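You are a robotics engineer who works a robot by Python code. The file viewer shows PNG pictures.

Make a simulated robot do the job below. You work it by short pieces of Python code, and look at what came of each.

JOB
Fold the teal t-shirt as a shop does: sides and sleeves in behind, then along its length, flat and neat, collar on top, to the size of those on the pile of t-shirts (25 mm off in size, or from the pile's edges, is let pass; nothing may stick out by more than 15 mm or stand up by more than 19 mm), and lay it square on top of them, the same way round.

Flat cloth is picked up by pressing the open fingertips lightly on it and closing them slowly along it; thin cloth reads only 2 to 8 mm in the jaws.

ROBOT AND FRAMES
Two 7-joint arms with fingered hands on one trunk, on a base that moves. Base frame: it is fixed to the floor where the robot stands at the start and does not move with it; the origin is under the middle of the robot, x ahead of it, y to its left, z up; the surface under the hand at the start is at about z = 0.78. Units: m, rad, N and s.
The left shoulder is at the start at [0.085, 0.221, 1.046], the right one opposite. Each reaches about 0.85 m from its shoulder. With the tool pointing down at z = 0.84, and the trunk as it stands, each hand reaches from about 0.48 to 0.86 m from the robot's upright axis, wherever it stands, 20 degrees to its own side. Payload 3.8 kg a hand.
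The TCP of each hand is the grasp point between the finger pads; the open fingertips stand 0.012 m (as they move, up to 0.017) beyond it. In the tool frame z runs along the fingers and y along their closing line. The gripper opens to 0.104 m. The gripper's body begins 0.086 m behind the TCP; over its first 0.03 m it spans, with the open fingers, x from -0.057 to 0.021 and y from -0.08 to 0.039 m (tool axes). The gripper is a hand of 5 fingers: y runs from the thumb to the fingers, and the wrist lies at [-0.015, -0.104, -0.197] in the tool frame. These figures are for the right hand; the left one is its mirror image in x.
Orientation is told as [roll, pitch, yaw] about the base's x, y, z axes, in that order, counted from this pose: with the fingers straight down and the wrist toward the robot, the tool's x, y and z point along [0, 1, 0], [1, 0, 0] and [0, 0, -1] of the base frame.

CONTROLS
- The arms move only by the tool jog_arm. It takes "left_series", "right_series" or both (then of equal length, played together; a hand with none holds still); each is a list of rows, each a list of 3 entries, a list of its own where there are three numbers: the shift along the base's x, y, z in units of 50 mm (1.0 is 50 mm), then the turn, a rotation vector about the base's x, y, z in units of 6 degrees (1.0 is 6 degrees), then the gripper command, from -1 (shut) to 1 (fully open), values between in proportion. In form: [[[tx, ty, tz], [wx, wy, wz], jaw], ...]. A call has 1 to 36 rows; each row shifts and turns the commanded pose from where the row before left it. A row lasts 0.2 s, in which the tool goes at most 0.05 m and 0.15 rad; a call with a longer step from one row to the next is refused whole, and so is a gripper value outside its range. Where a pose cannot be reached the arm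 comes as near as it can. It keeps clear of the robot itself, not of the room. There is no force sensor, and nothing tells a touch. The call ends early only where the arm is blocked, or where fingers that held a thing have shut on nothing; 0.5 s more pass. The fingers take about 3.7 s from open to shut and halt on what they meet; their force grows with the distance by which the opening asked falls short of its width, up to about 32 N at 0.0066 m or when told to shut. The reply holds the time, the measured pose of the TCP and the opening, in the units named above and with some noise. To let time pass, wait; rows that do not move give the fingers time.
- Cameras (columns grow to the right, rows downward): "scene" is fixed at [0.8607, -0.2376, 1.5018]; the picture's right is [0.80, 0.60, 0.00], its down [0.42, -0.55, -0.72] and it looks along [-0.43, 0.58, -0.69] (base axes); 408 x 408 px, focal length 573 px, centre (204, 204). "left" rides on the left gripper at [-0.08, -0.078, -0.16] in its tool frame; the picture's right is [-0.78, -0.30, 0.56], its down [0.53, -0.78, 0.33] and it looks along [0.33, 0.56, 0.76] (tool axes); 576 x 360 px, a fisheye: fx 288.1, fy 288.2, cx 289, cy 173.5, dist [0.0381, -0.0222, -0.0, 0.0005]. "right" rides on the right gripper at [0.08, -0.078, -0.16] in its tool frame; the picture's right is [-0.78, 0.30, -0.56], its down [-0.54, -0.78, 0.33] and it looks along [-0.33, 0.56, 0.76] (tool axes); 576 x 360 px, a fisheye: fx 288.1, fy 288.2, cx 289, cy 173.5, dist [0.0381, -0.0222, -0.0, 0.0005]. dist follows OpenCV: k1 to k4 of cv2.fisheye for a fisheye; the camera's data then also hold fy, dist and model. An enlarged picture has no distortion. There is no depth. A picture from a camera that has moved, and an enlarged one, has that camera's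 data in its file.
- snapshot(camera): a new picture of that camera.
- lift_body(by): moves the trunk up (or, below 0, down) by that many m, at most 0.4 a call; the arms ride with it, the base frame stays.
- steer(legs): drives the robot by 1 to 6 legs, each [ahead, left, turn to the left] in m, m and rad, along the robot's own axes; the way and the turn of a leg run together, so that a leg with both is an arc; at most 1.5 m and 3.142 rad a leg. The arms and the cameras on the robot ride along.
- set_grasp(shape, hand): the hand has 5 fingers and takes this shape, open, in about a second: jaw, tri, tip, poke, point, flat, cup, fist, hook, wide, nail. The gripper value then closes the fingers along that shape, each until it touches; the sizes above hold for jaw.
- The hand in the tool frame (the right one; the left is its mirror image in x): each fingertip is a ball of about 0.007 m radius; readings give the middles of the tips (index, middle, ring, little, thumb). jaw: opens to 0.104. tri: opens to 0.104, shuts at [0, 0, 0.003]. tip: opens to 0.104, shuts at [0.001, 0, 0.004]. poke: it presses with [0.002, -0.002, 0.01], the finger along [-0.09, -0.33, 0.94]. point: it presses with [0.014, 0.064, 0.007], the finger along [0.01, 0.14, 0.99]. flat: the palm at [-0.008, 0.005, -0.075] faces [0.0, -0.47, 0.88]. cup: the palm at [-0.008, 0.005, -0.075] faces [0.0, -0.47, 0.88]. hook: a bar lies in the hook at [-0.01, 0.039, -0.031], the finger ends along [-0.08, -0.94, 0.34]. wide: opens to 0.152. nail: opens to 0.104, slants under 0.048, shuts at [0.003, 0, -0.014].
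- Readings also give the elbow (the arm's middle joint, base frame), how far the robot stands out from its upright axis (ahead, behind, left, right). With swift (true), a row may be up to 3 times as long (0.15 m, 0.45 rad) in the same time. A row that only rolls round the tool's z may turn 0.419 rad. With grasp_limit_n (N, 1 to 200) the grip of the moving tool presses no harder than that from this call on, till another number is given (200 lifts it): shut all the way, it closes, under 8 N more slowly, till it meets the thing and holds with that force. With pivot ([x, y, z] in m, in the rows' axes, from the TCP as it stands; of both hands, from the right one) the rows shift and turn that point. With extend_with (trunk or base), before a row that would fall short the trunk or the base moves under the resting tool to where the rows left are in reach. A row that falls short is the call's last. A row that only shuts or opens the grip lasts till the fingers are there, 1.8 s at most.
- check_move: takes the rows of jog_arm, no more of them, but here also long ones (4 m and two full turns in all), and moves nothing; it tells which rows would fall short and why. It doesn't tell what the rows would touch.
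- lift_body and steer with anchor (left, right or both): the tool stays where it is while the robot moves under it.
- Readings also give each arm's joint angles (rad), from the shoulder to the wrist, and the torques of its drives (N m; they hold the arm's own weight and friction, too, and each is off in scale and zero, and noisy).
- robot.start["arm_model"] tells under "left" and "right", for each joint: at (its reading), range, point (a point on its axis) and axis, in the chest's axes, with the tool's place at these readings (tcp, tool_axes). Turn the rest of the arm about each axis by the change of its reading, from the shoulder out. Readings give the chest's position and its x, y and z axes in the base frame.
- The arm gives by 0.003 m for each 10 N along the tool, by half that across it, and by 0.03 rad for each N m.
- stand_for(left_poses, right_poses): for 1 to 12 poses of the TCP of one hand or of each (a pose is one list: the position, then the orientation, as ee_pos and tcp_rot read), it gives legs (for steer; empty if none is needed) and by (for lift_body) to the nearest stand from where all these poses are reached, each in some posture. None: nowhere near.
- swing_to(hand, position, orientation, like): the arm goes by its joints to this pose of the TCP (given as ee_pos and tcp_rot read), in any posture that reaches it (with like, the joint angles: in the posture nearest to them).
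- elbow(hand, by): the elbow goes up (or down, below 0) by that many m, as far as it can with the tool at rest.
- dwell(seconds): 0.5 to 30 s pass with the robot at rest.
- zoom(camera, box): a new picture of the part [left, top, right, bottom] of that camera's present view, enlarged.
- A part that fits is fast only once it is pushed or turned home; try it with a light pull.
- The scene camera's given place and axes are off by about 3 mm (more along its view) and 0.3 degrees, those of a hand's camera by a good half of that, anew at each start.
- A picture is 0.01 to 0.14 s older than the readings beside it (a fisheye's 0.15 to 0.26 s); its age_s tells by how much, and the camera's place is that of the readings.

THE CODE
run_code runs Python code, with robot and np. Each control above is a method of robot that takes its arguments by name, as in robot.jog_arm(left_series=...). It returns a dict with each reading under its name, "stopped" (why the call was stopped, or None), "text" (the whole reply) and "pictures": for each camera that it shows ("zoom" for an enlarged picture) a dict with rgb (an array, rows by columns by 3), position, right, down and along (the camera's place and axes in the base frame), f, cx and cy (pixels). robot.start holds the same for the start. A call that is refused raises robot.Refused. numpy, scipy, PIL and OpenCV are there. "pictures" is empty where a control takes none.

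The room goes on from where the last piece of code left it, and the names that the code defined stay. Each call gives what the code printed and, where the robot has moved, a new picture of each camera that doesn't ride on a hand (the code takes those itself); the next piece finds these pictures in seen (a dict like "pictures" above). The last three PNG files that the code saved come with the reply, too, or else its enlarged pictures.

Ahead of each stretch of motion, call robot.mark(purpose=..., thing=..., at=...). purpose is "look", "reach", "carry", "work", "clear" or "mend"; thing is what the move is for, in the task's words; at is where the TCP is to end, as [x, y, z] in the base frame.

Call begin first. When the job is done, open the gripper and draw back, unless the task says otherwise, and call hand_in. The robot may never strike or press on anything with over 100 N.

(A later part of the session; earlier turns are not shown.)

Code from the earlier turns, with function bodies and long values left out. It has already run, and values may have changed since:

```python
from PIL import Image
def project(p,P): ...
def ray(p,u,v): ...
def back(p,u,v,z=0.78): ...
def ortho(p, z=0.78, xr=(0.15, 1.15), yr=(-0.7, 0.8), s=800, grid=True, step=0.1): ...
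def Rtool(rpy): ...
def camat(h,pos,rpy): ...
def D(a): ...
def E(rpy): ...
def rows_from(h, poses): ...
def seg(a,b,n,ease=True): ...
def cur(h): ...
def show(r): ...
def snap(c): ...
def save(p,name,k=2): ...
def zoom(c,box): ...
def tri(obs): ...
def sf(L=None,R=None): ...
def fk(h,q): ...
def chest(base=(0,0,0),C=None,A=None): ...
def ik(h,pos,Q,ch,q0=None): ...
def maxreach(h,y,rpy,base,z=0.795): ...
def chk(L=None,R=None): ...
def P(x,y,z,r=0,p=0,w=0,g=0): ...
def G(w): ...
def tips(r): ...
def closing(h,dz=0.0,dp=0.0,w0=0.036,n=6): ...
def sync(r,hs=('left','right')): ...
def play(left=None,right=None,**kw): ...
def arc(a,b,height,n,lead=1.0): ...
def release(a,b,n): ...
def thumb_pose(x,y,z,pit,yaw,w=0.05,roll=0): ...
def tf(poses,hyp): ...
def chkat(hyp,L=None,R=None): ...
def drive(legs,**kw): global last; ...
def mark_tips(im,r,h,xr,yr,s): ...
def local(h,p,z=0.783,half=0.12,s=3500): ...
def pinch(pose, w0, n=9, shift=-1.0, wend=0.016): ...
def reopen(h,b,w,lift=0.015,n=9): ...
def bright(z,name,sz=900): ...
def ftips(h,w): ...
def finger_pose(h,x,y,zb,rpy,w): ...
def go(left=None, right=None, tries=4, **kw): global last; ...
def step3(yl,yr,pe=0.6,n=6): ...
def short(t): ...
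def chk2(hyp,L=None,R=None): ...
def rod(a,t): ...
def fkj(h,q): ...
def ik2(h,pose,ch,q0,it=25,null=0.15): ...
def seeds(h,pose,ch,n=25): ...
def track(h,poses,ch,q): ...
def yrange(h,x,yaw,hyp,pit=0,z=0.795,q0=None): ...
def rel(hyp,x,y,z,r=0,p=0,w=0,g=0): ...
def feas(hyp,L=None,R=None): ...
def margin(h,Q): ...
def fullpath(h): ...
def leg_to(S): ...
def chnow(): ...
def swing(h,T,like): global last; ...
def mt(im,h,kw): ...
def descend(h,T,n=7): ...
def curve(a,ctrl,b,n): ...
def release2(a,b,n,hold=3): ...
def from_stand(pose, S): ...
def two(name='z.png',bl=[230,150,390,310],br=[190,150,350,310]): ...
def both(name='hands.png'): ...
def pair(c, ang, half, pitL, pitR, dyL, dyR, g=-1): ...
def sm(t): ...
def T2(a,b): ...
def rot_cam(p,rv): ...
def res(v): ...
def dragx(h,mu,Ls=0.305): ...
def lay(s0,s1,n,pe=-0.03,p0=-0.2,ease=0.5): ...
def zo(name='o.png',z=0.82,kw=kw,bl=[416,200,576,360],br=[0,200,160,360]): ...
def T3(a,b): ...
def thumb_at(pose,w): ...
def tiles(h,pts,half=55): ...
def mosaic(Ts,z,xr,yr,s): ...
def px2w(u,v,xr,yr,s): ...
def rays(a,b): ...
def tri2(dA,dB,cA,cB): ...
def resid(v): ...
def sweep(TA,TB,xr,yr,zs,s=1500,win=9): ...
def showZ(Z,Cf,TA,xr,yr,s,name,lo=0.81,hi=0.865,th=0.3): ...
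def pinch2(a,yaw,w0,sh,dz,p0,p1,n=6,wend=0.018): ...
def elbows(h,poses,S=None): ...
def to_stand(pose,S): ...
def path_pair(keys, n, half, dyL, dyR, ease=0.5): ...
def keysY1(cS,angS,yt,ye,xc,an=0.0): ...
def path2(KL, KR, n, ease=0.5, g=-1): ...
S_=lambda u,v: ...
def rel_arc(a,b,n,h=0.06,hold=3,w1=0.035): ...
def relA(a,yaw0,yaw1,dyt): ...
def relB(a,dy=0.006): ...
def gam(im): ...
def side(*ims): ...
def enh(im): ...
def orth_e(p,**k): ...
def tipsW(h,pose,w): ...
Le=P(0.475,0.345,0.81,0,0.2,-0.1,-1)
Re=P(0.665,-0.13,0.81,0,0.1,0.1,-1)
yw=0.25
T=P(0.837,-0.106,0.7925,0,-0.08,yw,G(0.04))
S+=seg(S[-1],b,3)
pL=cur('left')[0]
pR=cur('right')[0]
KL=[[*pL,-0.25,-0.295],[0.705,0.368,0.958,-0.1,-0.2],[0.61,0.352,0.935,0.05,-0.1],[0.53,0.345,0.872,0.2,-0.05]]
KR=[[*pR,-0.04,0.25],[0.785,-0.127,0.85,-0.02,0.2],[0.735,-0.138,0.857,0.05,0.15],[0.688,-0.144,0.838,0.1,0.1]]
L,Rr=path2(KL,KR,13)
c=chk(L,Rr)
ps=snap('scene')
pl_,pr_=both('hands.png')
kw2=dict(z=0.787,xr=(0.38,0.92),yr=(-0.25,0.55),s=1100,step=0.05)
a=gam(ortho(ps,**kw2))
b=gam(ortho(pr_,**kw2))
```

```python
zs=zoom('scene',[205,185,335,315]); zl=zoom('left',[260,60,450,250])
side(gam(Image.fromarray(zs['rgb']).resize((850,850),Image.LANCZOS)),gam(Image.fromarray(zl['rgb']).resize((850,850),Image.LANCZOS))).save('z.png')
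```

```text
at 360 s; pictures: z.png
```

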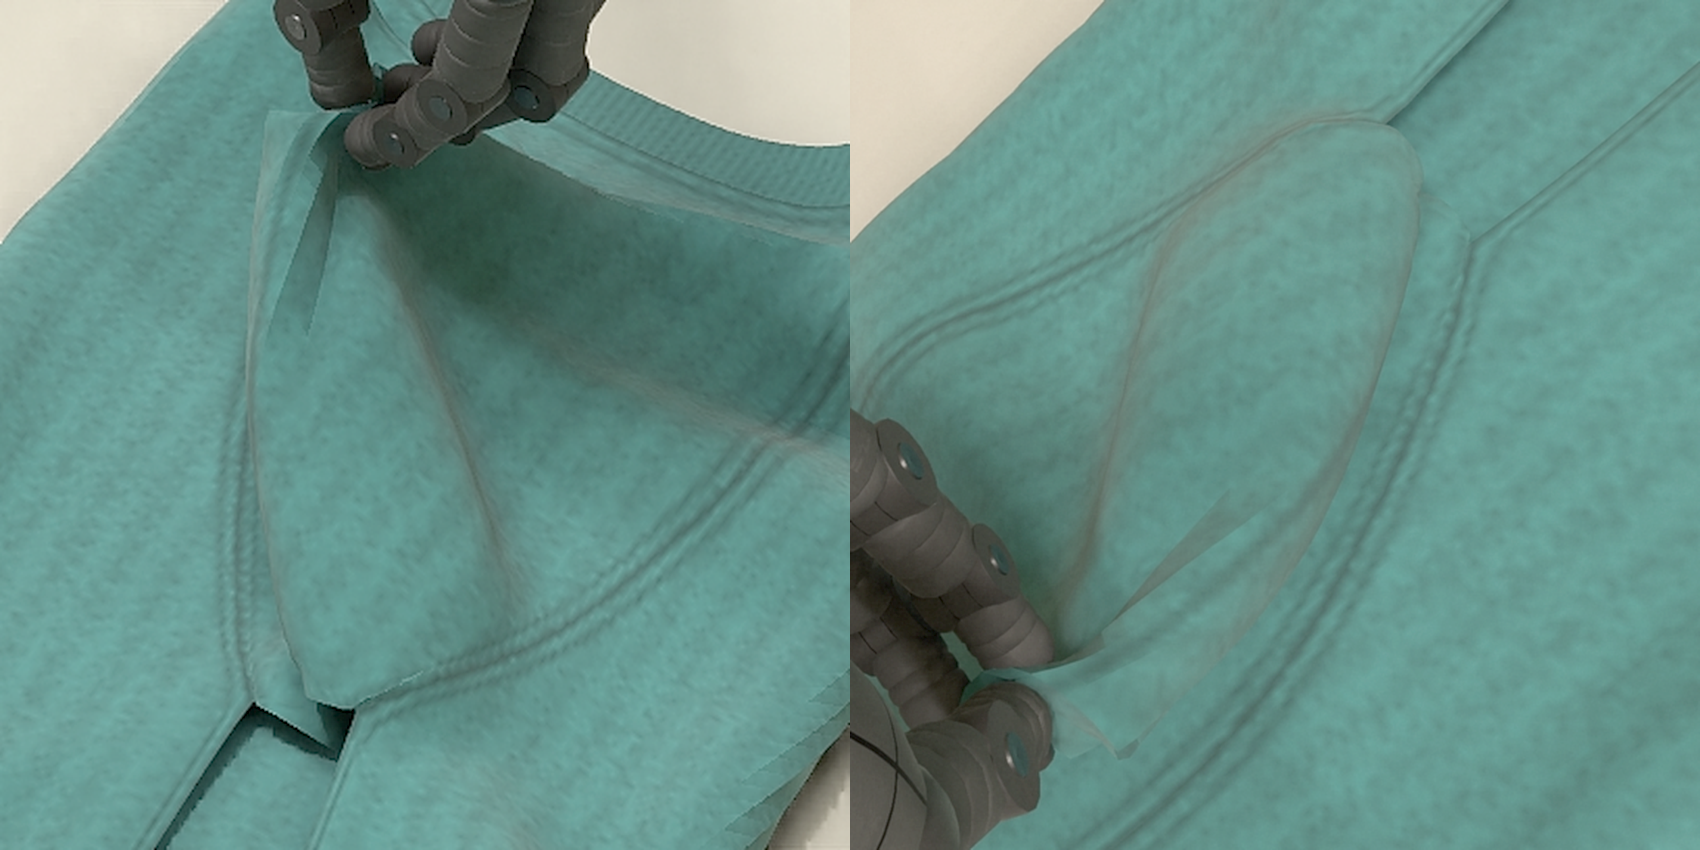

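```python
Lb=P(0.548,0.328,0.905,-0.1,0.2,-0.15,-1); Rb=P(0.70,-0.14,0.852,0,0.1,0.1,-1)
r=go(seg(cur('left'),Lb,4),seg(cur('right'),Rb,4))
ps=snap('scene'); 
zs=zoom('scene',[195,160,375,340]); zl=zoom('left',[260,50,470,260])
side(gam(Image.fromarray(zs['rgb']).resize((850,850),Image.LANCZOS)),gam(Image.fromarray(zl['rgb']).resize((850,850),Image.LANCZOS))).save('z.png')
pr_=snap('right')
a=gam(ortho(ps,**kw2)); b=gam(ortho(pr_,**kw2)); side(a,b).save('o.png')
```

```text
t 360.8 stopped None
left [0.5487, 0.3281, 0.9044] [-0.101, 0.197, -0.148] w 0.0088 elb [0.2411, 0.587, 1.1168] cmd [0.548 0.328 0.905]
right [0.7, -0.1396, 0.8524] [0.0, 0.103, 0.097] w 0.0068 elb [0.324, -0.3121, 1.06] cmd [ 0.7   -0.14   0.852]
base [0.0258, 0.1109, 0.001] chest [0.0735, 0.1121, 1.0566] [-0.138, 0.319]
at 361 s; pictures: scene, z.png, o.png
```

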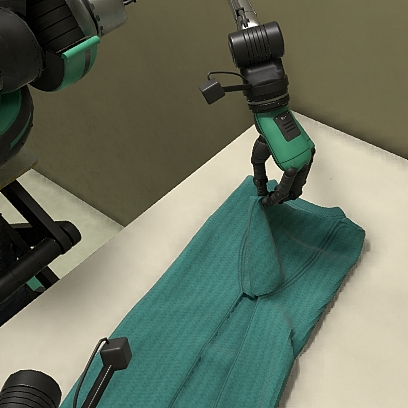

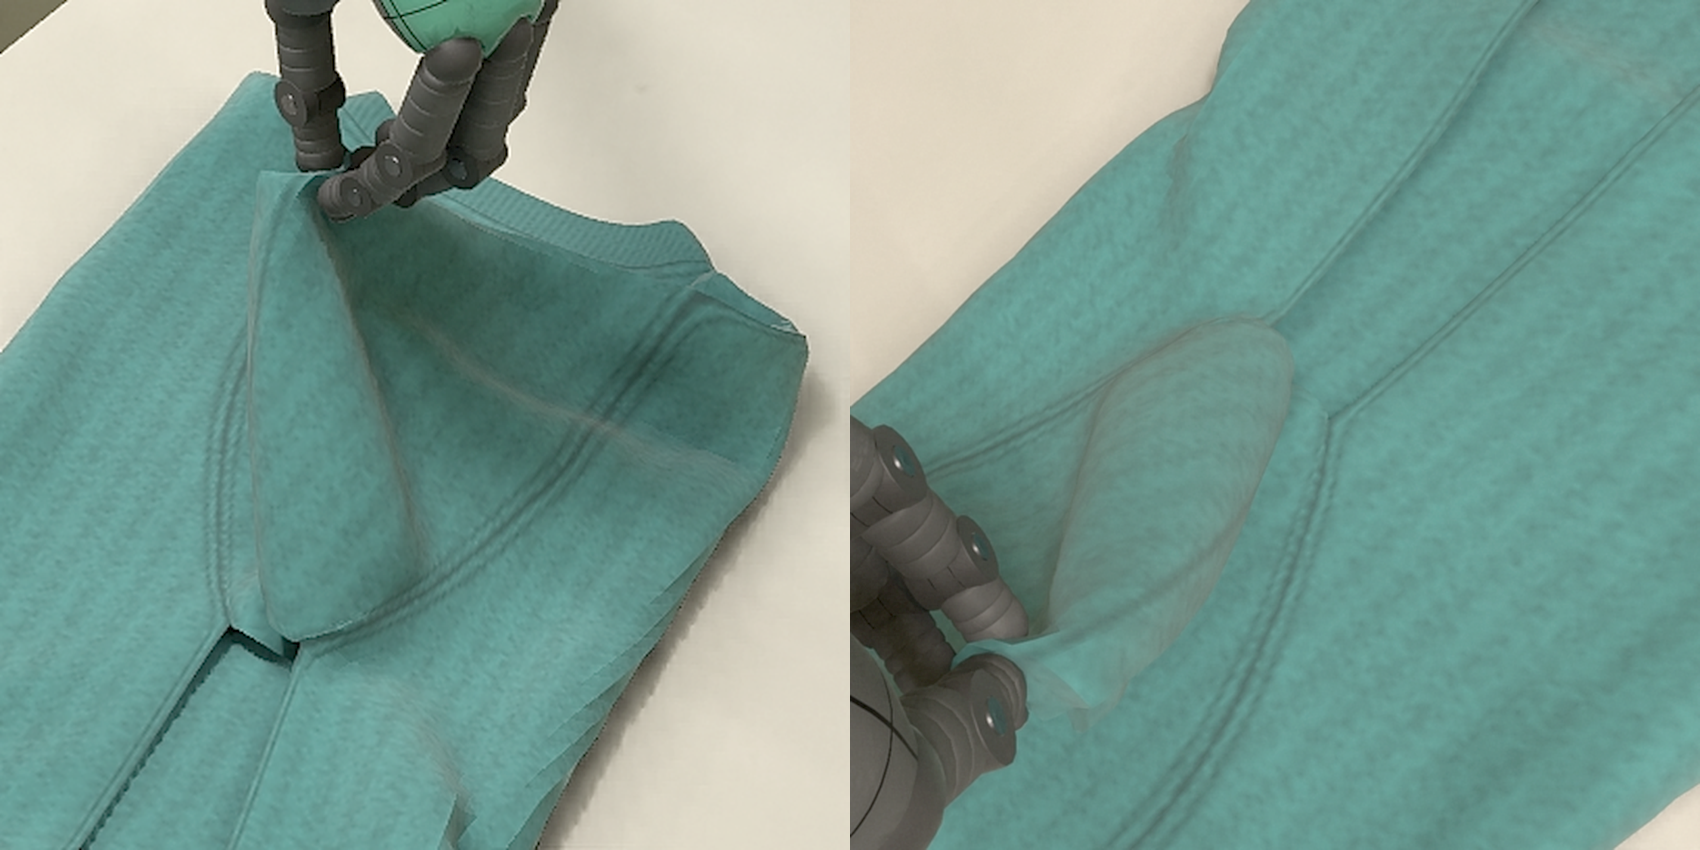

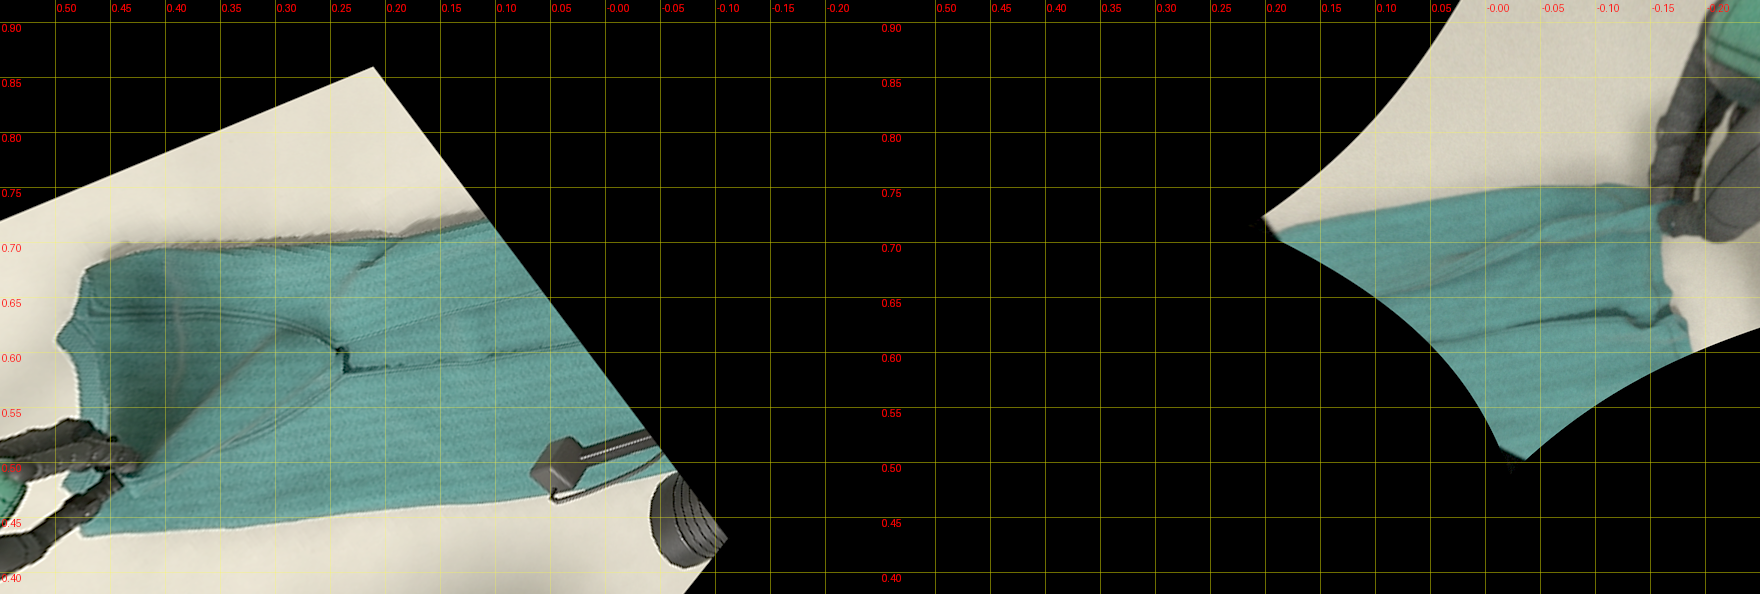

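```python
Lb=P(0.572,0.372,0.88,0.0,0.2,-0.25,-1); Rb=P(0.685,-0.152,0.848,0,0.1,0.1,-1)
print(np.linalg.norm(Lb[0]-Rb[0]),chk(seg(cur('left'),Lb,5),seg(cur('right'),Rb,5)),elbows('left',[Lb]))
r=go(seg(cur('left'),Lb,5),seg(cur('right'),Rb,5))
ps=snap('scene'); 
zs=zoom('scene',[195,160,375,340]); zl=zoom('left',[260,50,470,260])
side(gam(Image.fromarray(zs['rgb']).resize((850,850),Image.LANCZOS)),gam(Image.fromarray(zl['rgb']).resize((850,850),Image.LANCZOS))).save('z.png')
pr_=snap('right')
a=gam(ortho(ps,**kw2)); b=gam(ortho(pr_,**kw2)); side(a,b).save('o.png')
```

```text
0.5370000000000001 every row is in reach [([0.24, 0.59, 1.11], np.float64(0.0))]
t 362.6 stopped None
left [0.5717, 0.3719, 0.8797] [-0.002, 0.199, -0.252] w 0.0088 elb [0.2431, 0.5881, 1.109] cmd [0.572 0.372 0.88 ]
right [0.6854, -0.1516, 0.8479] [0.0, 0.103, 0.097] w 0.0068 elb [0.3101, -0.3249, 1.063] cmd [ 0.685 -0.152  0.848]
base [0.0259, 0.1109, 0.001] chest [0.073, 0.1117, 1.0587] [-0.138, 0.319]
at 363 s; pictures: scene, z.png, o.png
```

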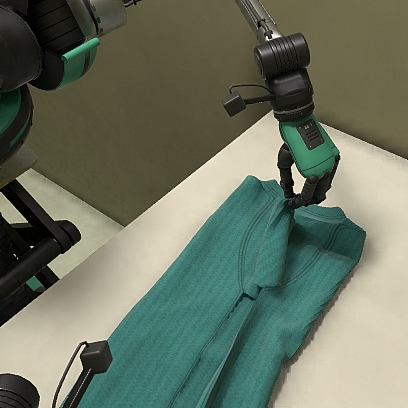

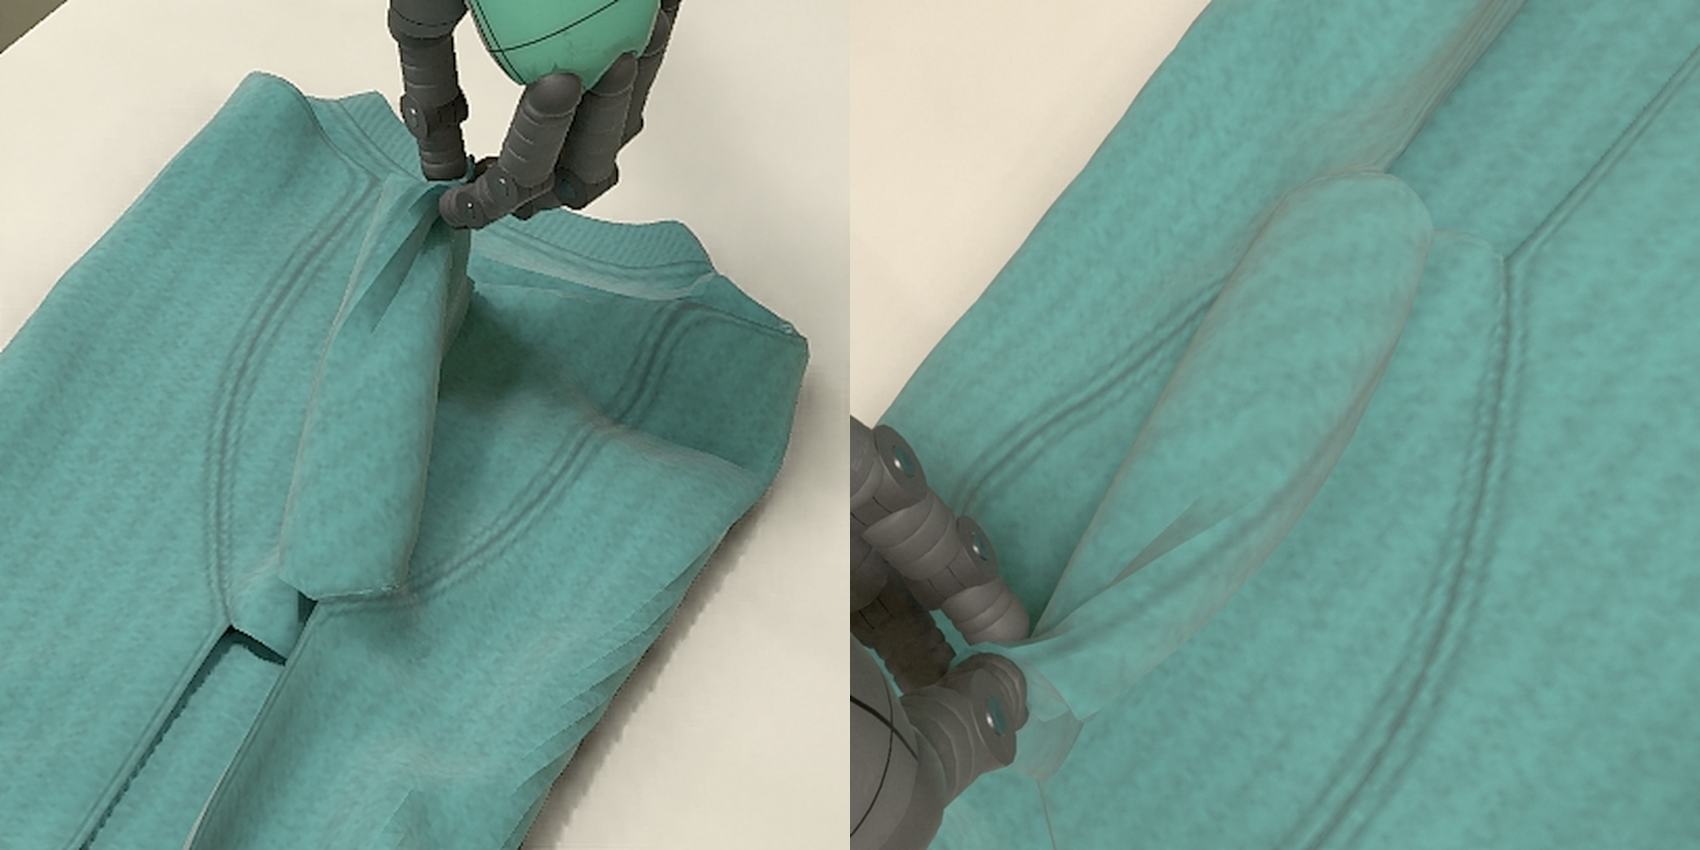

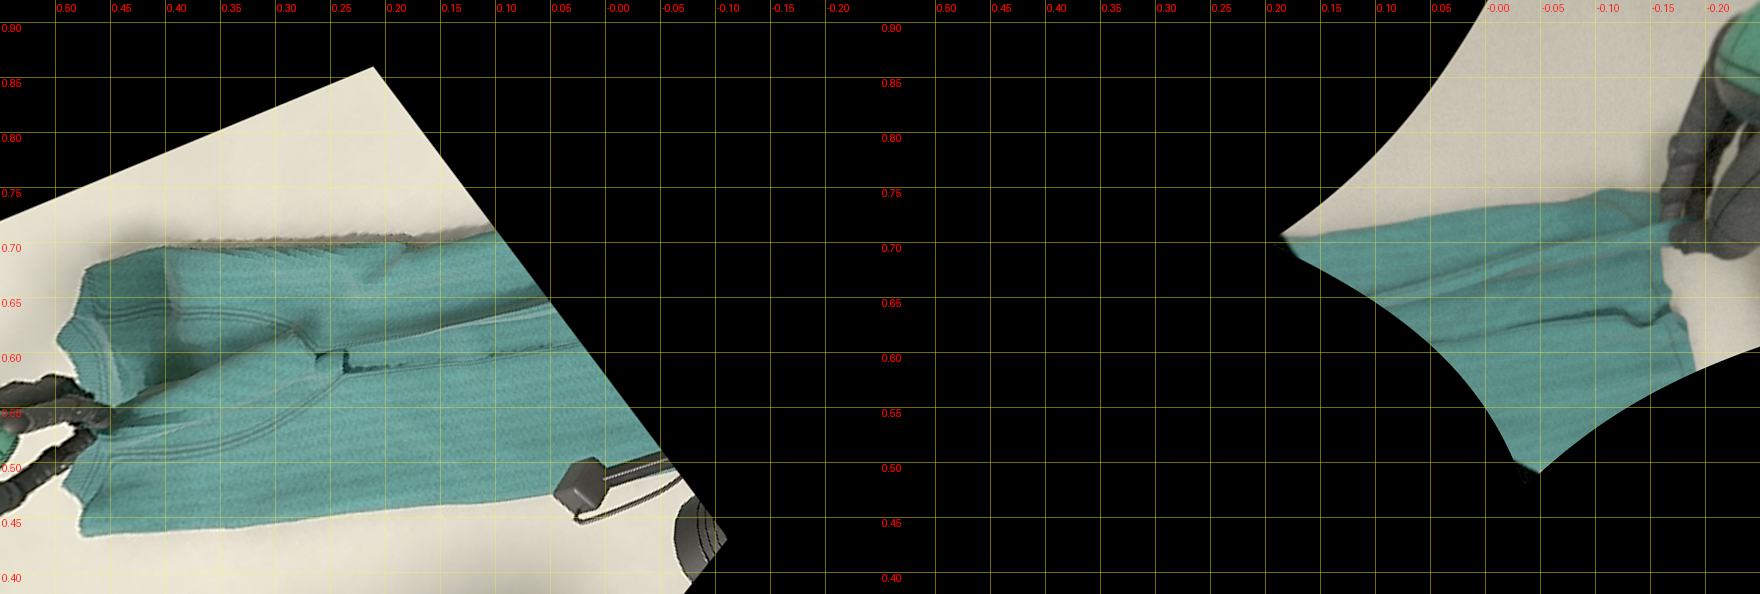

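```python
L1=P(0.612,0.366,0.842,0.0,0.2,-0.2,-1); R1=P(0.69,-0.151,0.815,0,0.1,0.1,-1)
L=curve(cur('left'),[0.603,0.371,0.87],L1,5); Rr=curve(cur('right'),[0.694,-0.152,0.838],R1,5)
L2=P(0.53,0.333,0.84,0.0,0.25,-0.05,-1); R2=P(0.683,-0.146,0.806,0,0.12,0.1,-1)
L+=curve(L1,[0.575,0.345,0.858],L2,6); Rr+=seg(R1,R2,6)
print(chk(L,Rr))
r=go(L,Rr)
ps=snap('scene'); 
zs=zoom('scene',[195,160,375,340]); zl=zoom('left',[260,30,490,260])
side(gam(Image.fromarray(zs['rgb']).resize((850,850),Image.LANCZOS)),gam(Image.fromarray(zl['rgb']).resize((850,850),Image.LANCZOS))).save('z.png')
pr_=snap('right')
a=gam(ortho(ps,**kw2)); b=gam(ortho(pr_,**kw2)); side(a,b).save('o.png')
```

```text
every row is in reach
t 365.8 stopped None
left [0.5303, 0.3334, 0.8395] [0.0, 0.248, -0.049] w 0.0086 elb [0.2511, 0.5831, 1.1111] cmd [0.53  0.333 0.84 ]
right [0.6838, -0.146, 0.8056] [0.002, 0.115, 0.098] w 0.0068 elb [0.3149, -0.322, 1.0461] cmd [ 0.683 -0.146  0.806]
base [0.0258, 0.1109, 0.001] chest [0.0729, 0.112, 1.0571] [-0.138, 0.319]
at 366 s; pictures: scene, z.png, o.png
```

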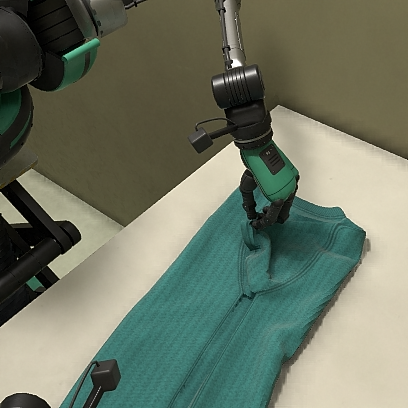

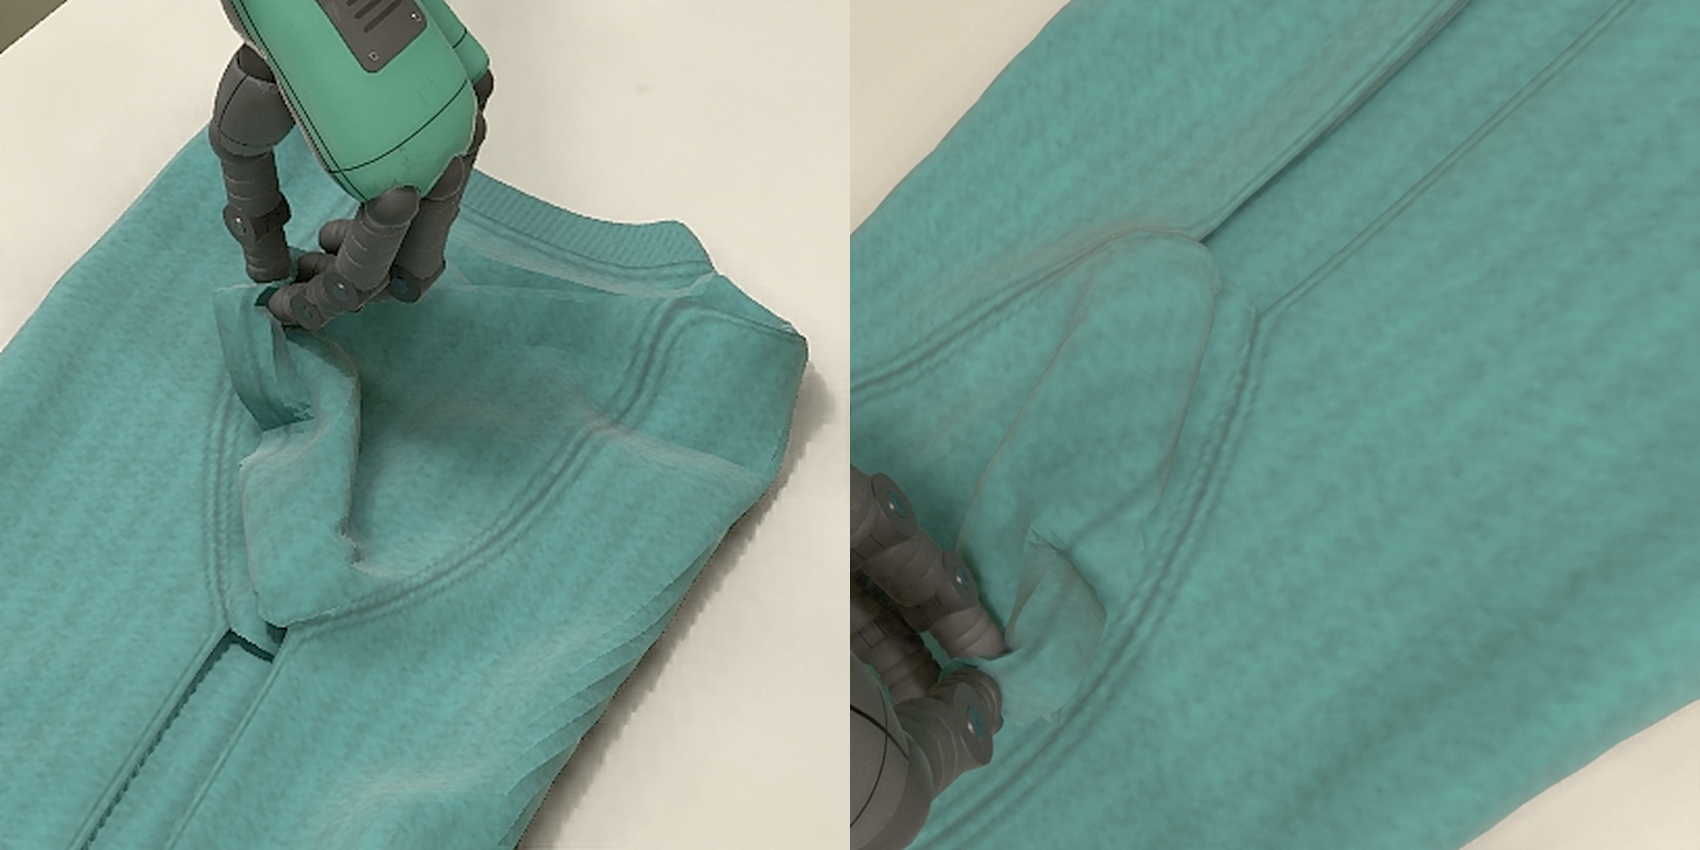

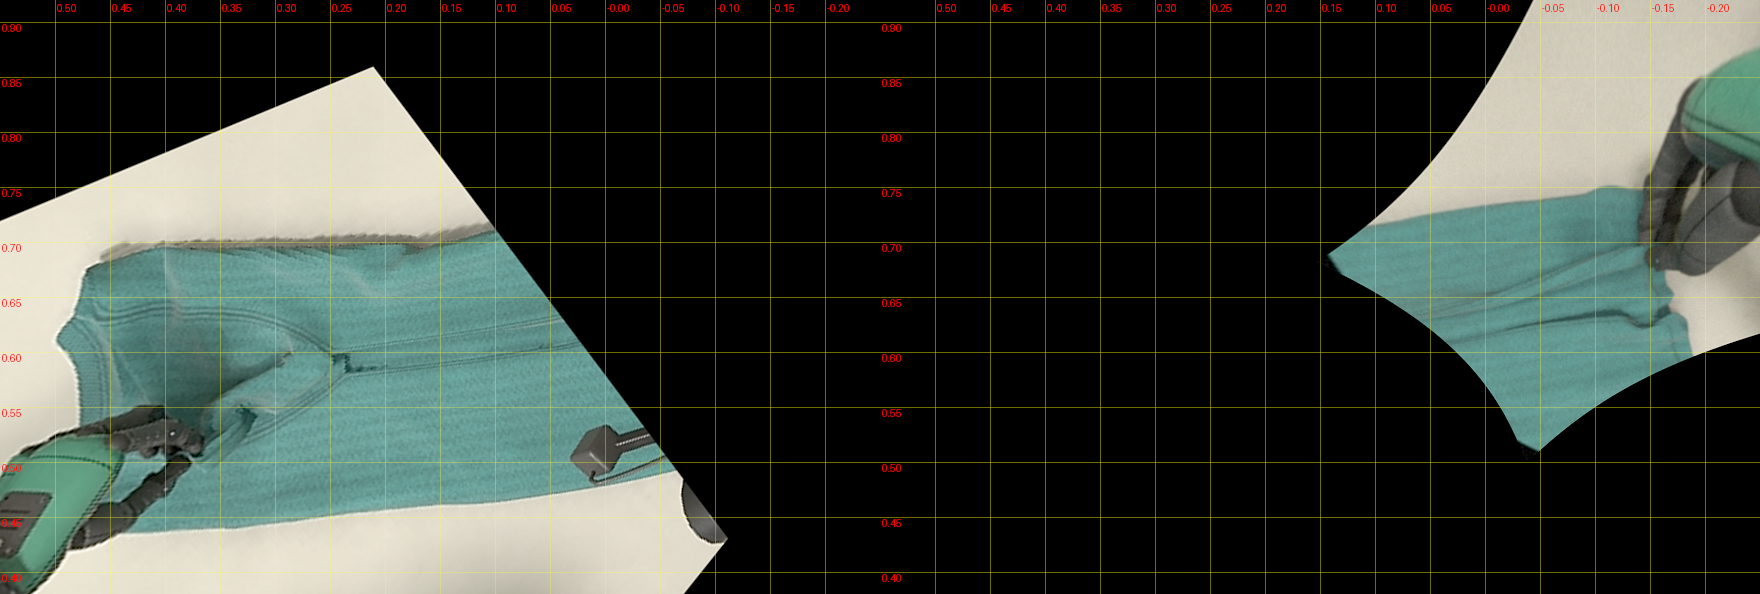

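```python
robot.mark(purpose='mend',thing='far side fold of the teal t-shirt',at=[0.63,0.365,0.85])
pL=cur('left')[0]; pR=cur('right')[0]
KL=[[*pL,0.25,-0.05],[0.60,0.355,0.915,0.15,-0.1],[0.71,0.368,0.945,0.0,-0.15],[0.795,0.368,0.915,-0.15,-0.2]]
KR=[[*pR,0.12,0.1],[0.715,-0.147,0.84,0.08,0.1],[0.765,-0.142,0.852,0.02,0.12],[0.80,-0.135,0.838,-0.05,0.15]]
L,Rr=path2(KL,KR,11)
print([round(float(np.linalg.norm(a[0]-b[0])),3) for a,b in zip(L,Rr)])
c=chk(L,Rr); print(c)
if 'every row' in c: r=go(L,Rr)
ps=snap('scene'); save(ps,'s.png',3)
pl_,pr_=both('hands.png')
a=gam(ortho(ps,**kw2)); b=gam(ortho(pr_,**kw2)); side(a,b).save('o.png')
```

```text
[0.507, 0.511, 0.516, 0.52, 0.523, 0.524, 0.522, 0.519, 0.515, 0.511, 0.509]
every row is in reach
t 368.8 stopped None
left [0.7956, 0.3676, 0.9137] [0.002, -0.145, -0.201] w 0.0088 elb [0.351, 0.4939, 1.0999] cmd [0.795 0.368 0.915]
right [0.8009, -0.1352, 0.8371] [0.005, -0.049, 0.15] w 0.0068 elb [0.371, -0.2478, 1.042] cmd [ 0.8   -0.135  0.838]
base [0.0259, 0.1109, 0.001] chest [0.0739, 0.1119, 1.0574] [-0.138, 0.319]
at 370 s; pictures: scene, s.png, hands.png, o.png
```

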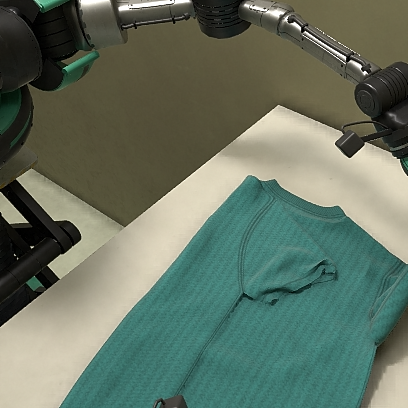

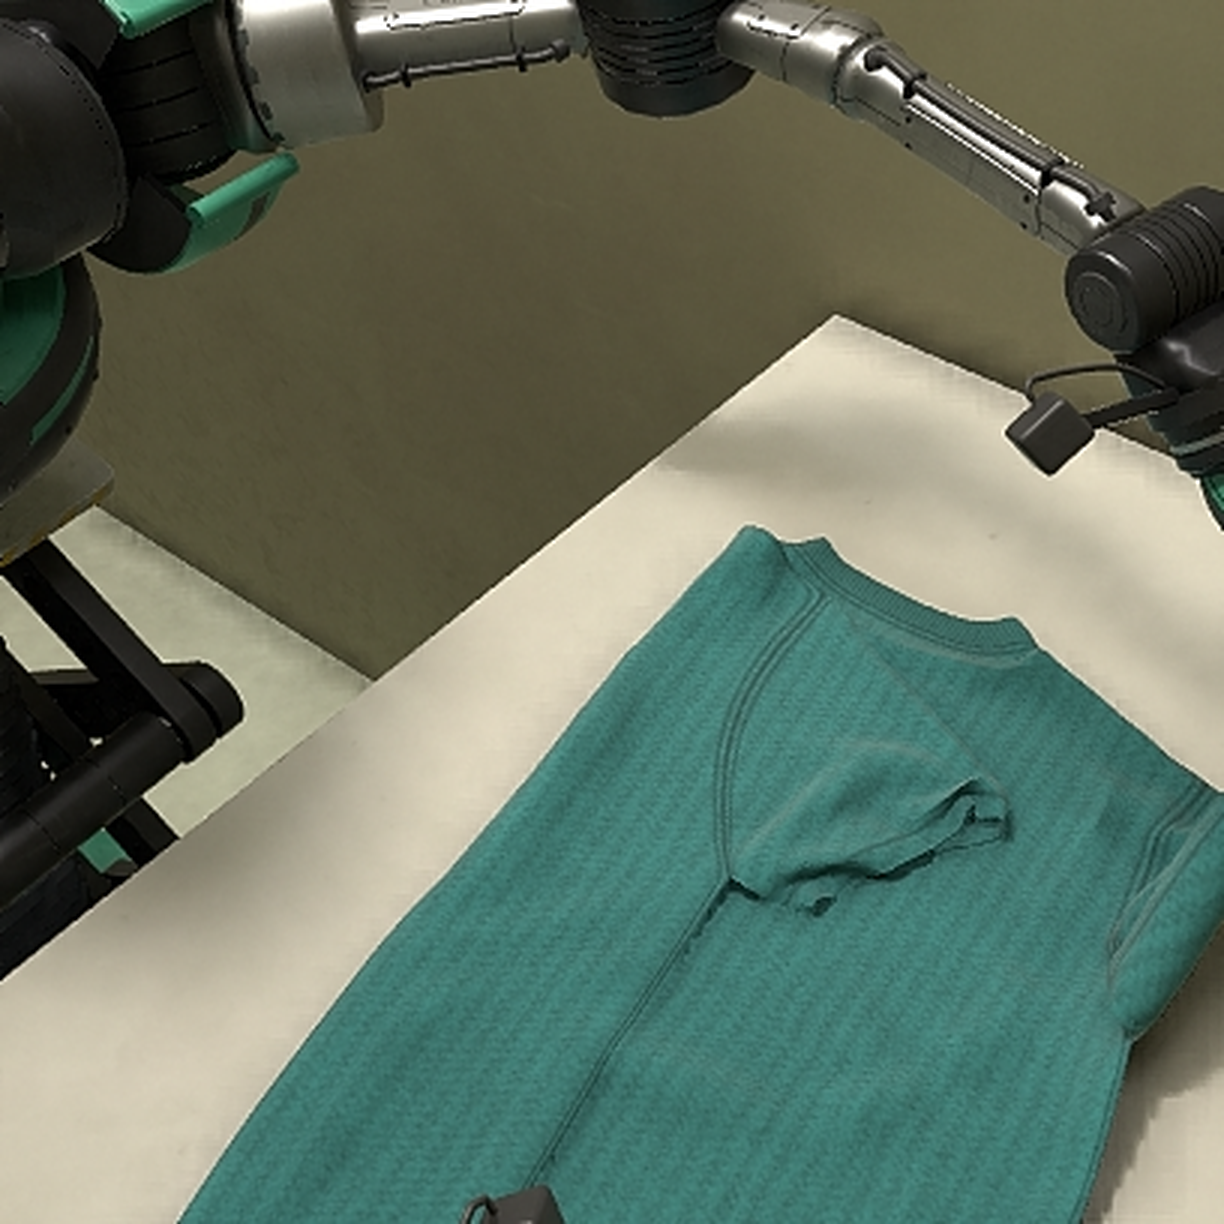

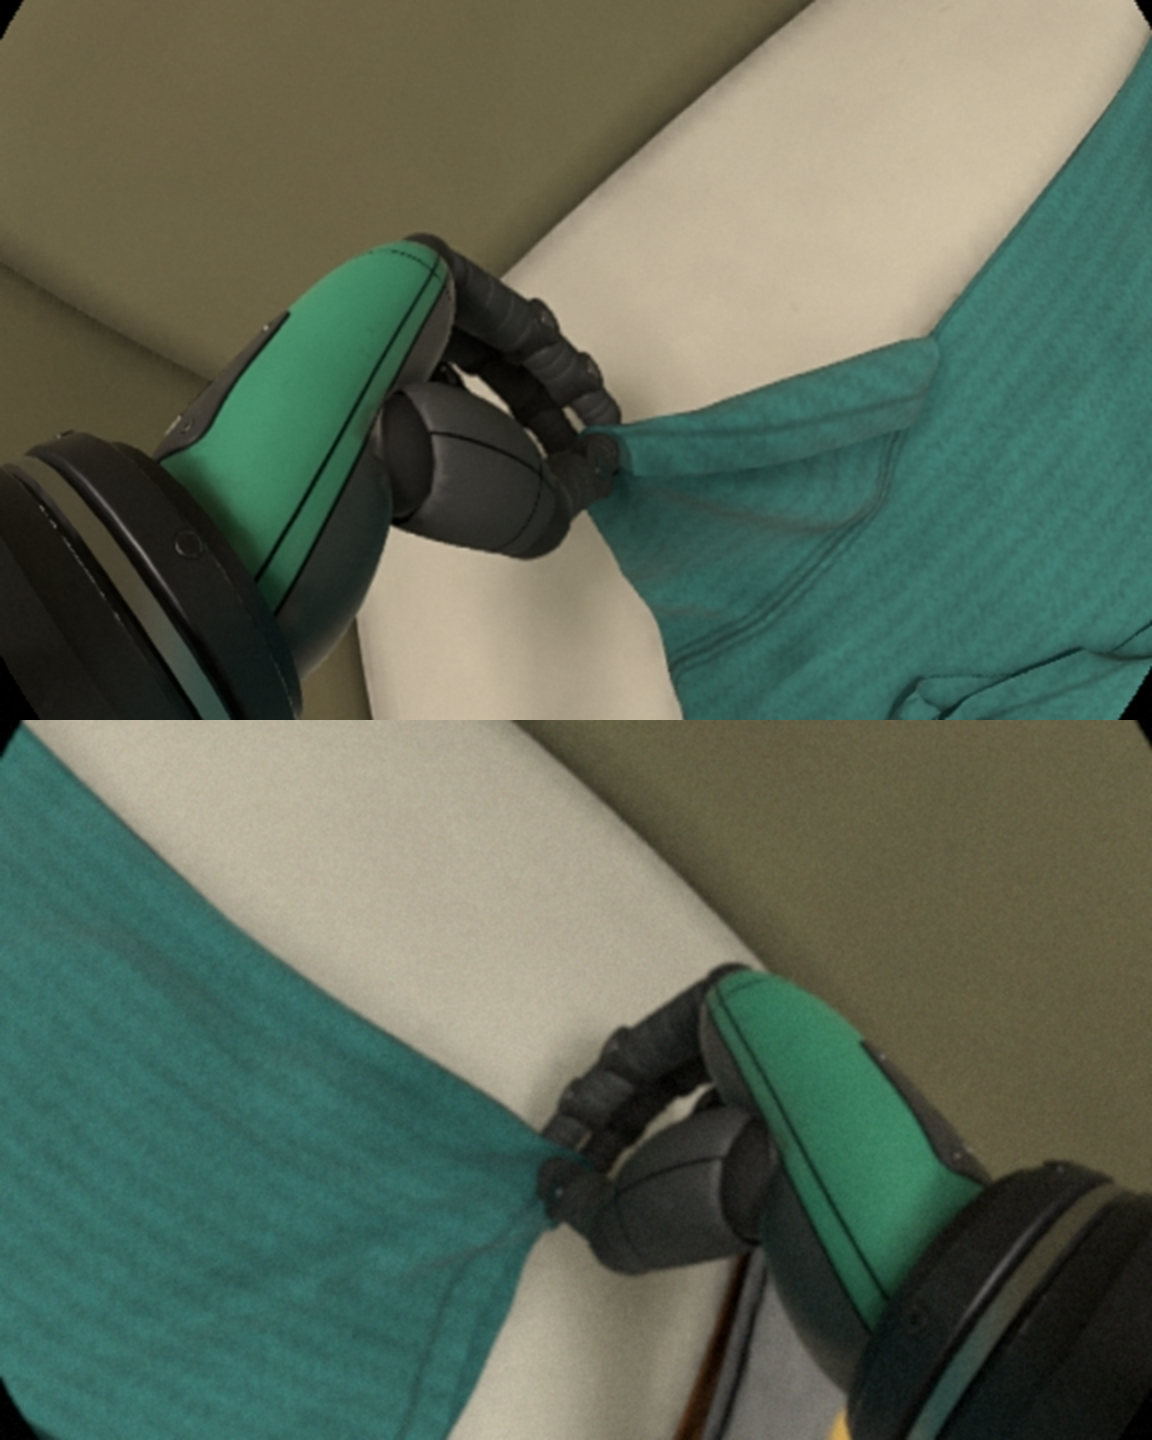

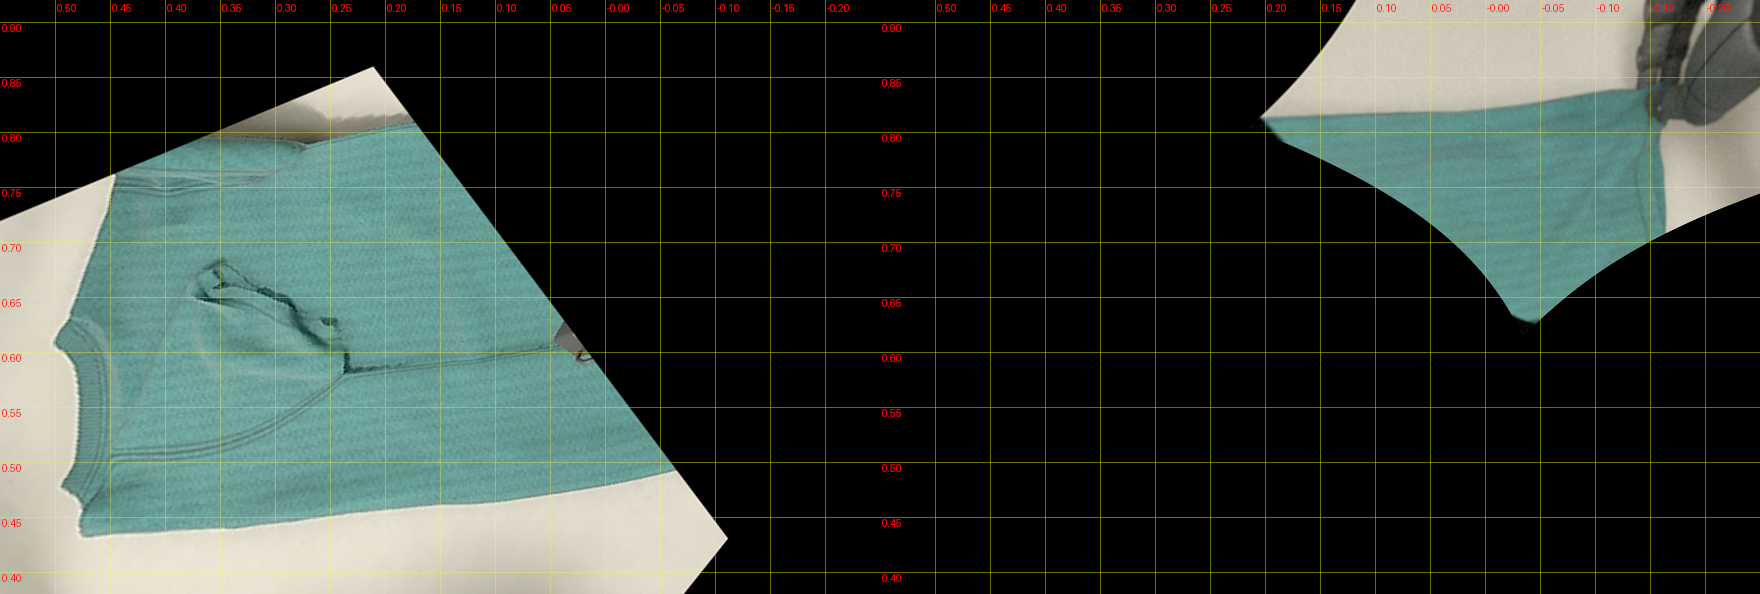

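```python
robot.mark(purpose='work',thing='far side and sleeve of the teal t-shirt',at=[0.58,0.385,0.865])
pL=cur('left')[0]; pR=cur('right')[0]
KL=[[*pL,-0.15,-0.2],[0.72,0.378,0.925,0.0,-0.2],[0.64,0.385,0.905,0.12,-0.2],[0.58,0.385,0.868,0.2,-0.2]]
KR=[[*pR,-0.05,0.15],[0.772,-0.143,0.85,0.0,0.15],[0.735,-0.146,0.85,0.06,0.15],[0.705,-0.146,0.838,0.1,0.15]]
L,Rr=path2(KL,KR,9)
print([round(float(np.linalg.norm(a[0]-b[0])),3) for a,b in zip(L,Rr)],elbows('left',[L[-1]]))
c=chk(L,Rr); print(c)
if 'every row' in c: r=go(L,Rr)
ps=snap('scene'); 
zs=zoom('scene',[195,160,375,340]); zl=zoom('left',[260,30,490,260])
side(gam(Image.fromarray(zs['rgb']).resize((850,850),Image.LANCZOS)),gam(Image.fromarray(zl['rgb']).resize((850,850),Image.LANCZOS))).save('z.png')
pr_=snap('right')
a=gam(ortho(ps,**kw2)); b=gam(ortho(pr_,**kw2)); side(a,b).save('o.png')
```

```text
[0.513, 0.52, 0.527, 0.534, 0.539, 0.543, 0.544, 0.546, 0.546] [([0.24, 0.59, 1.1], np.float64(0.0))]
every row is in reach
t 371.9 stopped None
left [0.5793, 0.3855, 0.8669] [0.0, 0.201, -0.204] w 0.0086 elb [0.2431, 0.589, 1.102] cmd [0.58  0.385 0.868]
right [0.7051, -0.1457, 0.8379] [0.005, 0.1, 0.152] w 0.0068 elb [0.3249, -0.3111, 1.0559] cmd [ 0.705 -0.146  0.838]
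base [0.0258, 0.1109, 0.001] chest [0.073, 0.1123, 1.0579] [-0.138, 0.319]
at 372 s; pictures: scene, z.png, o.png
```

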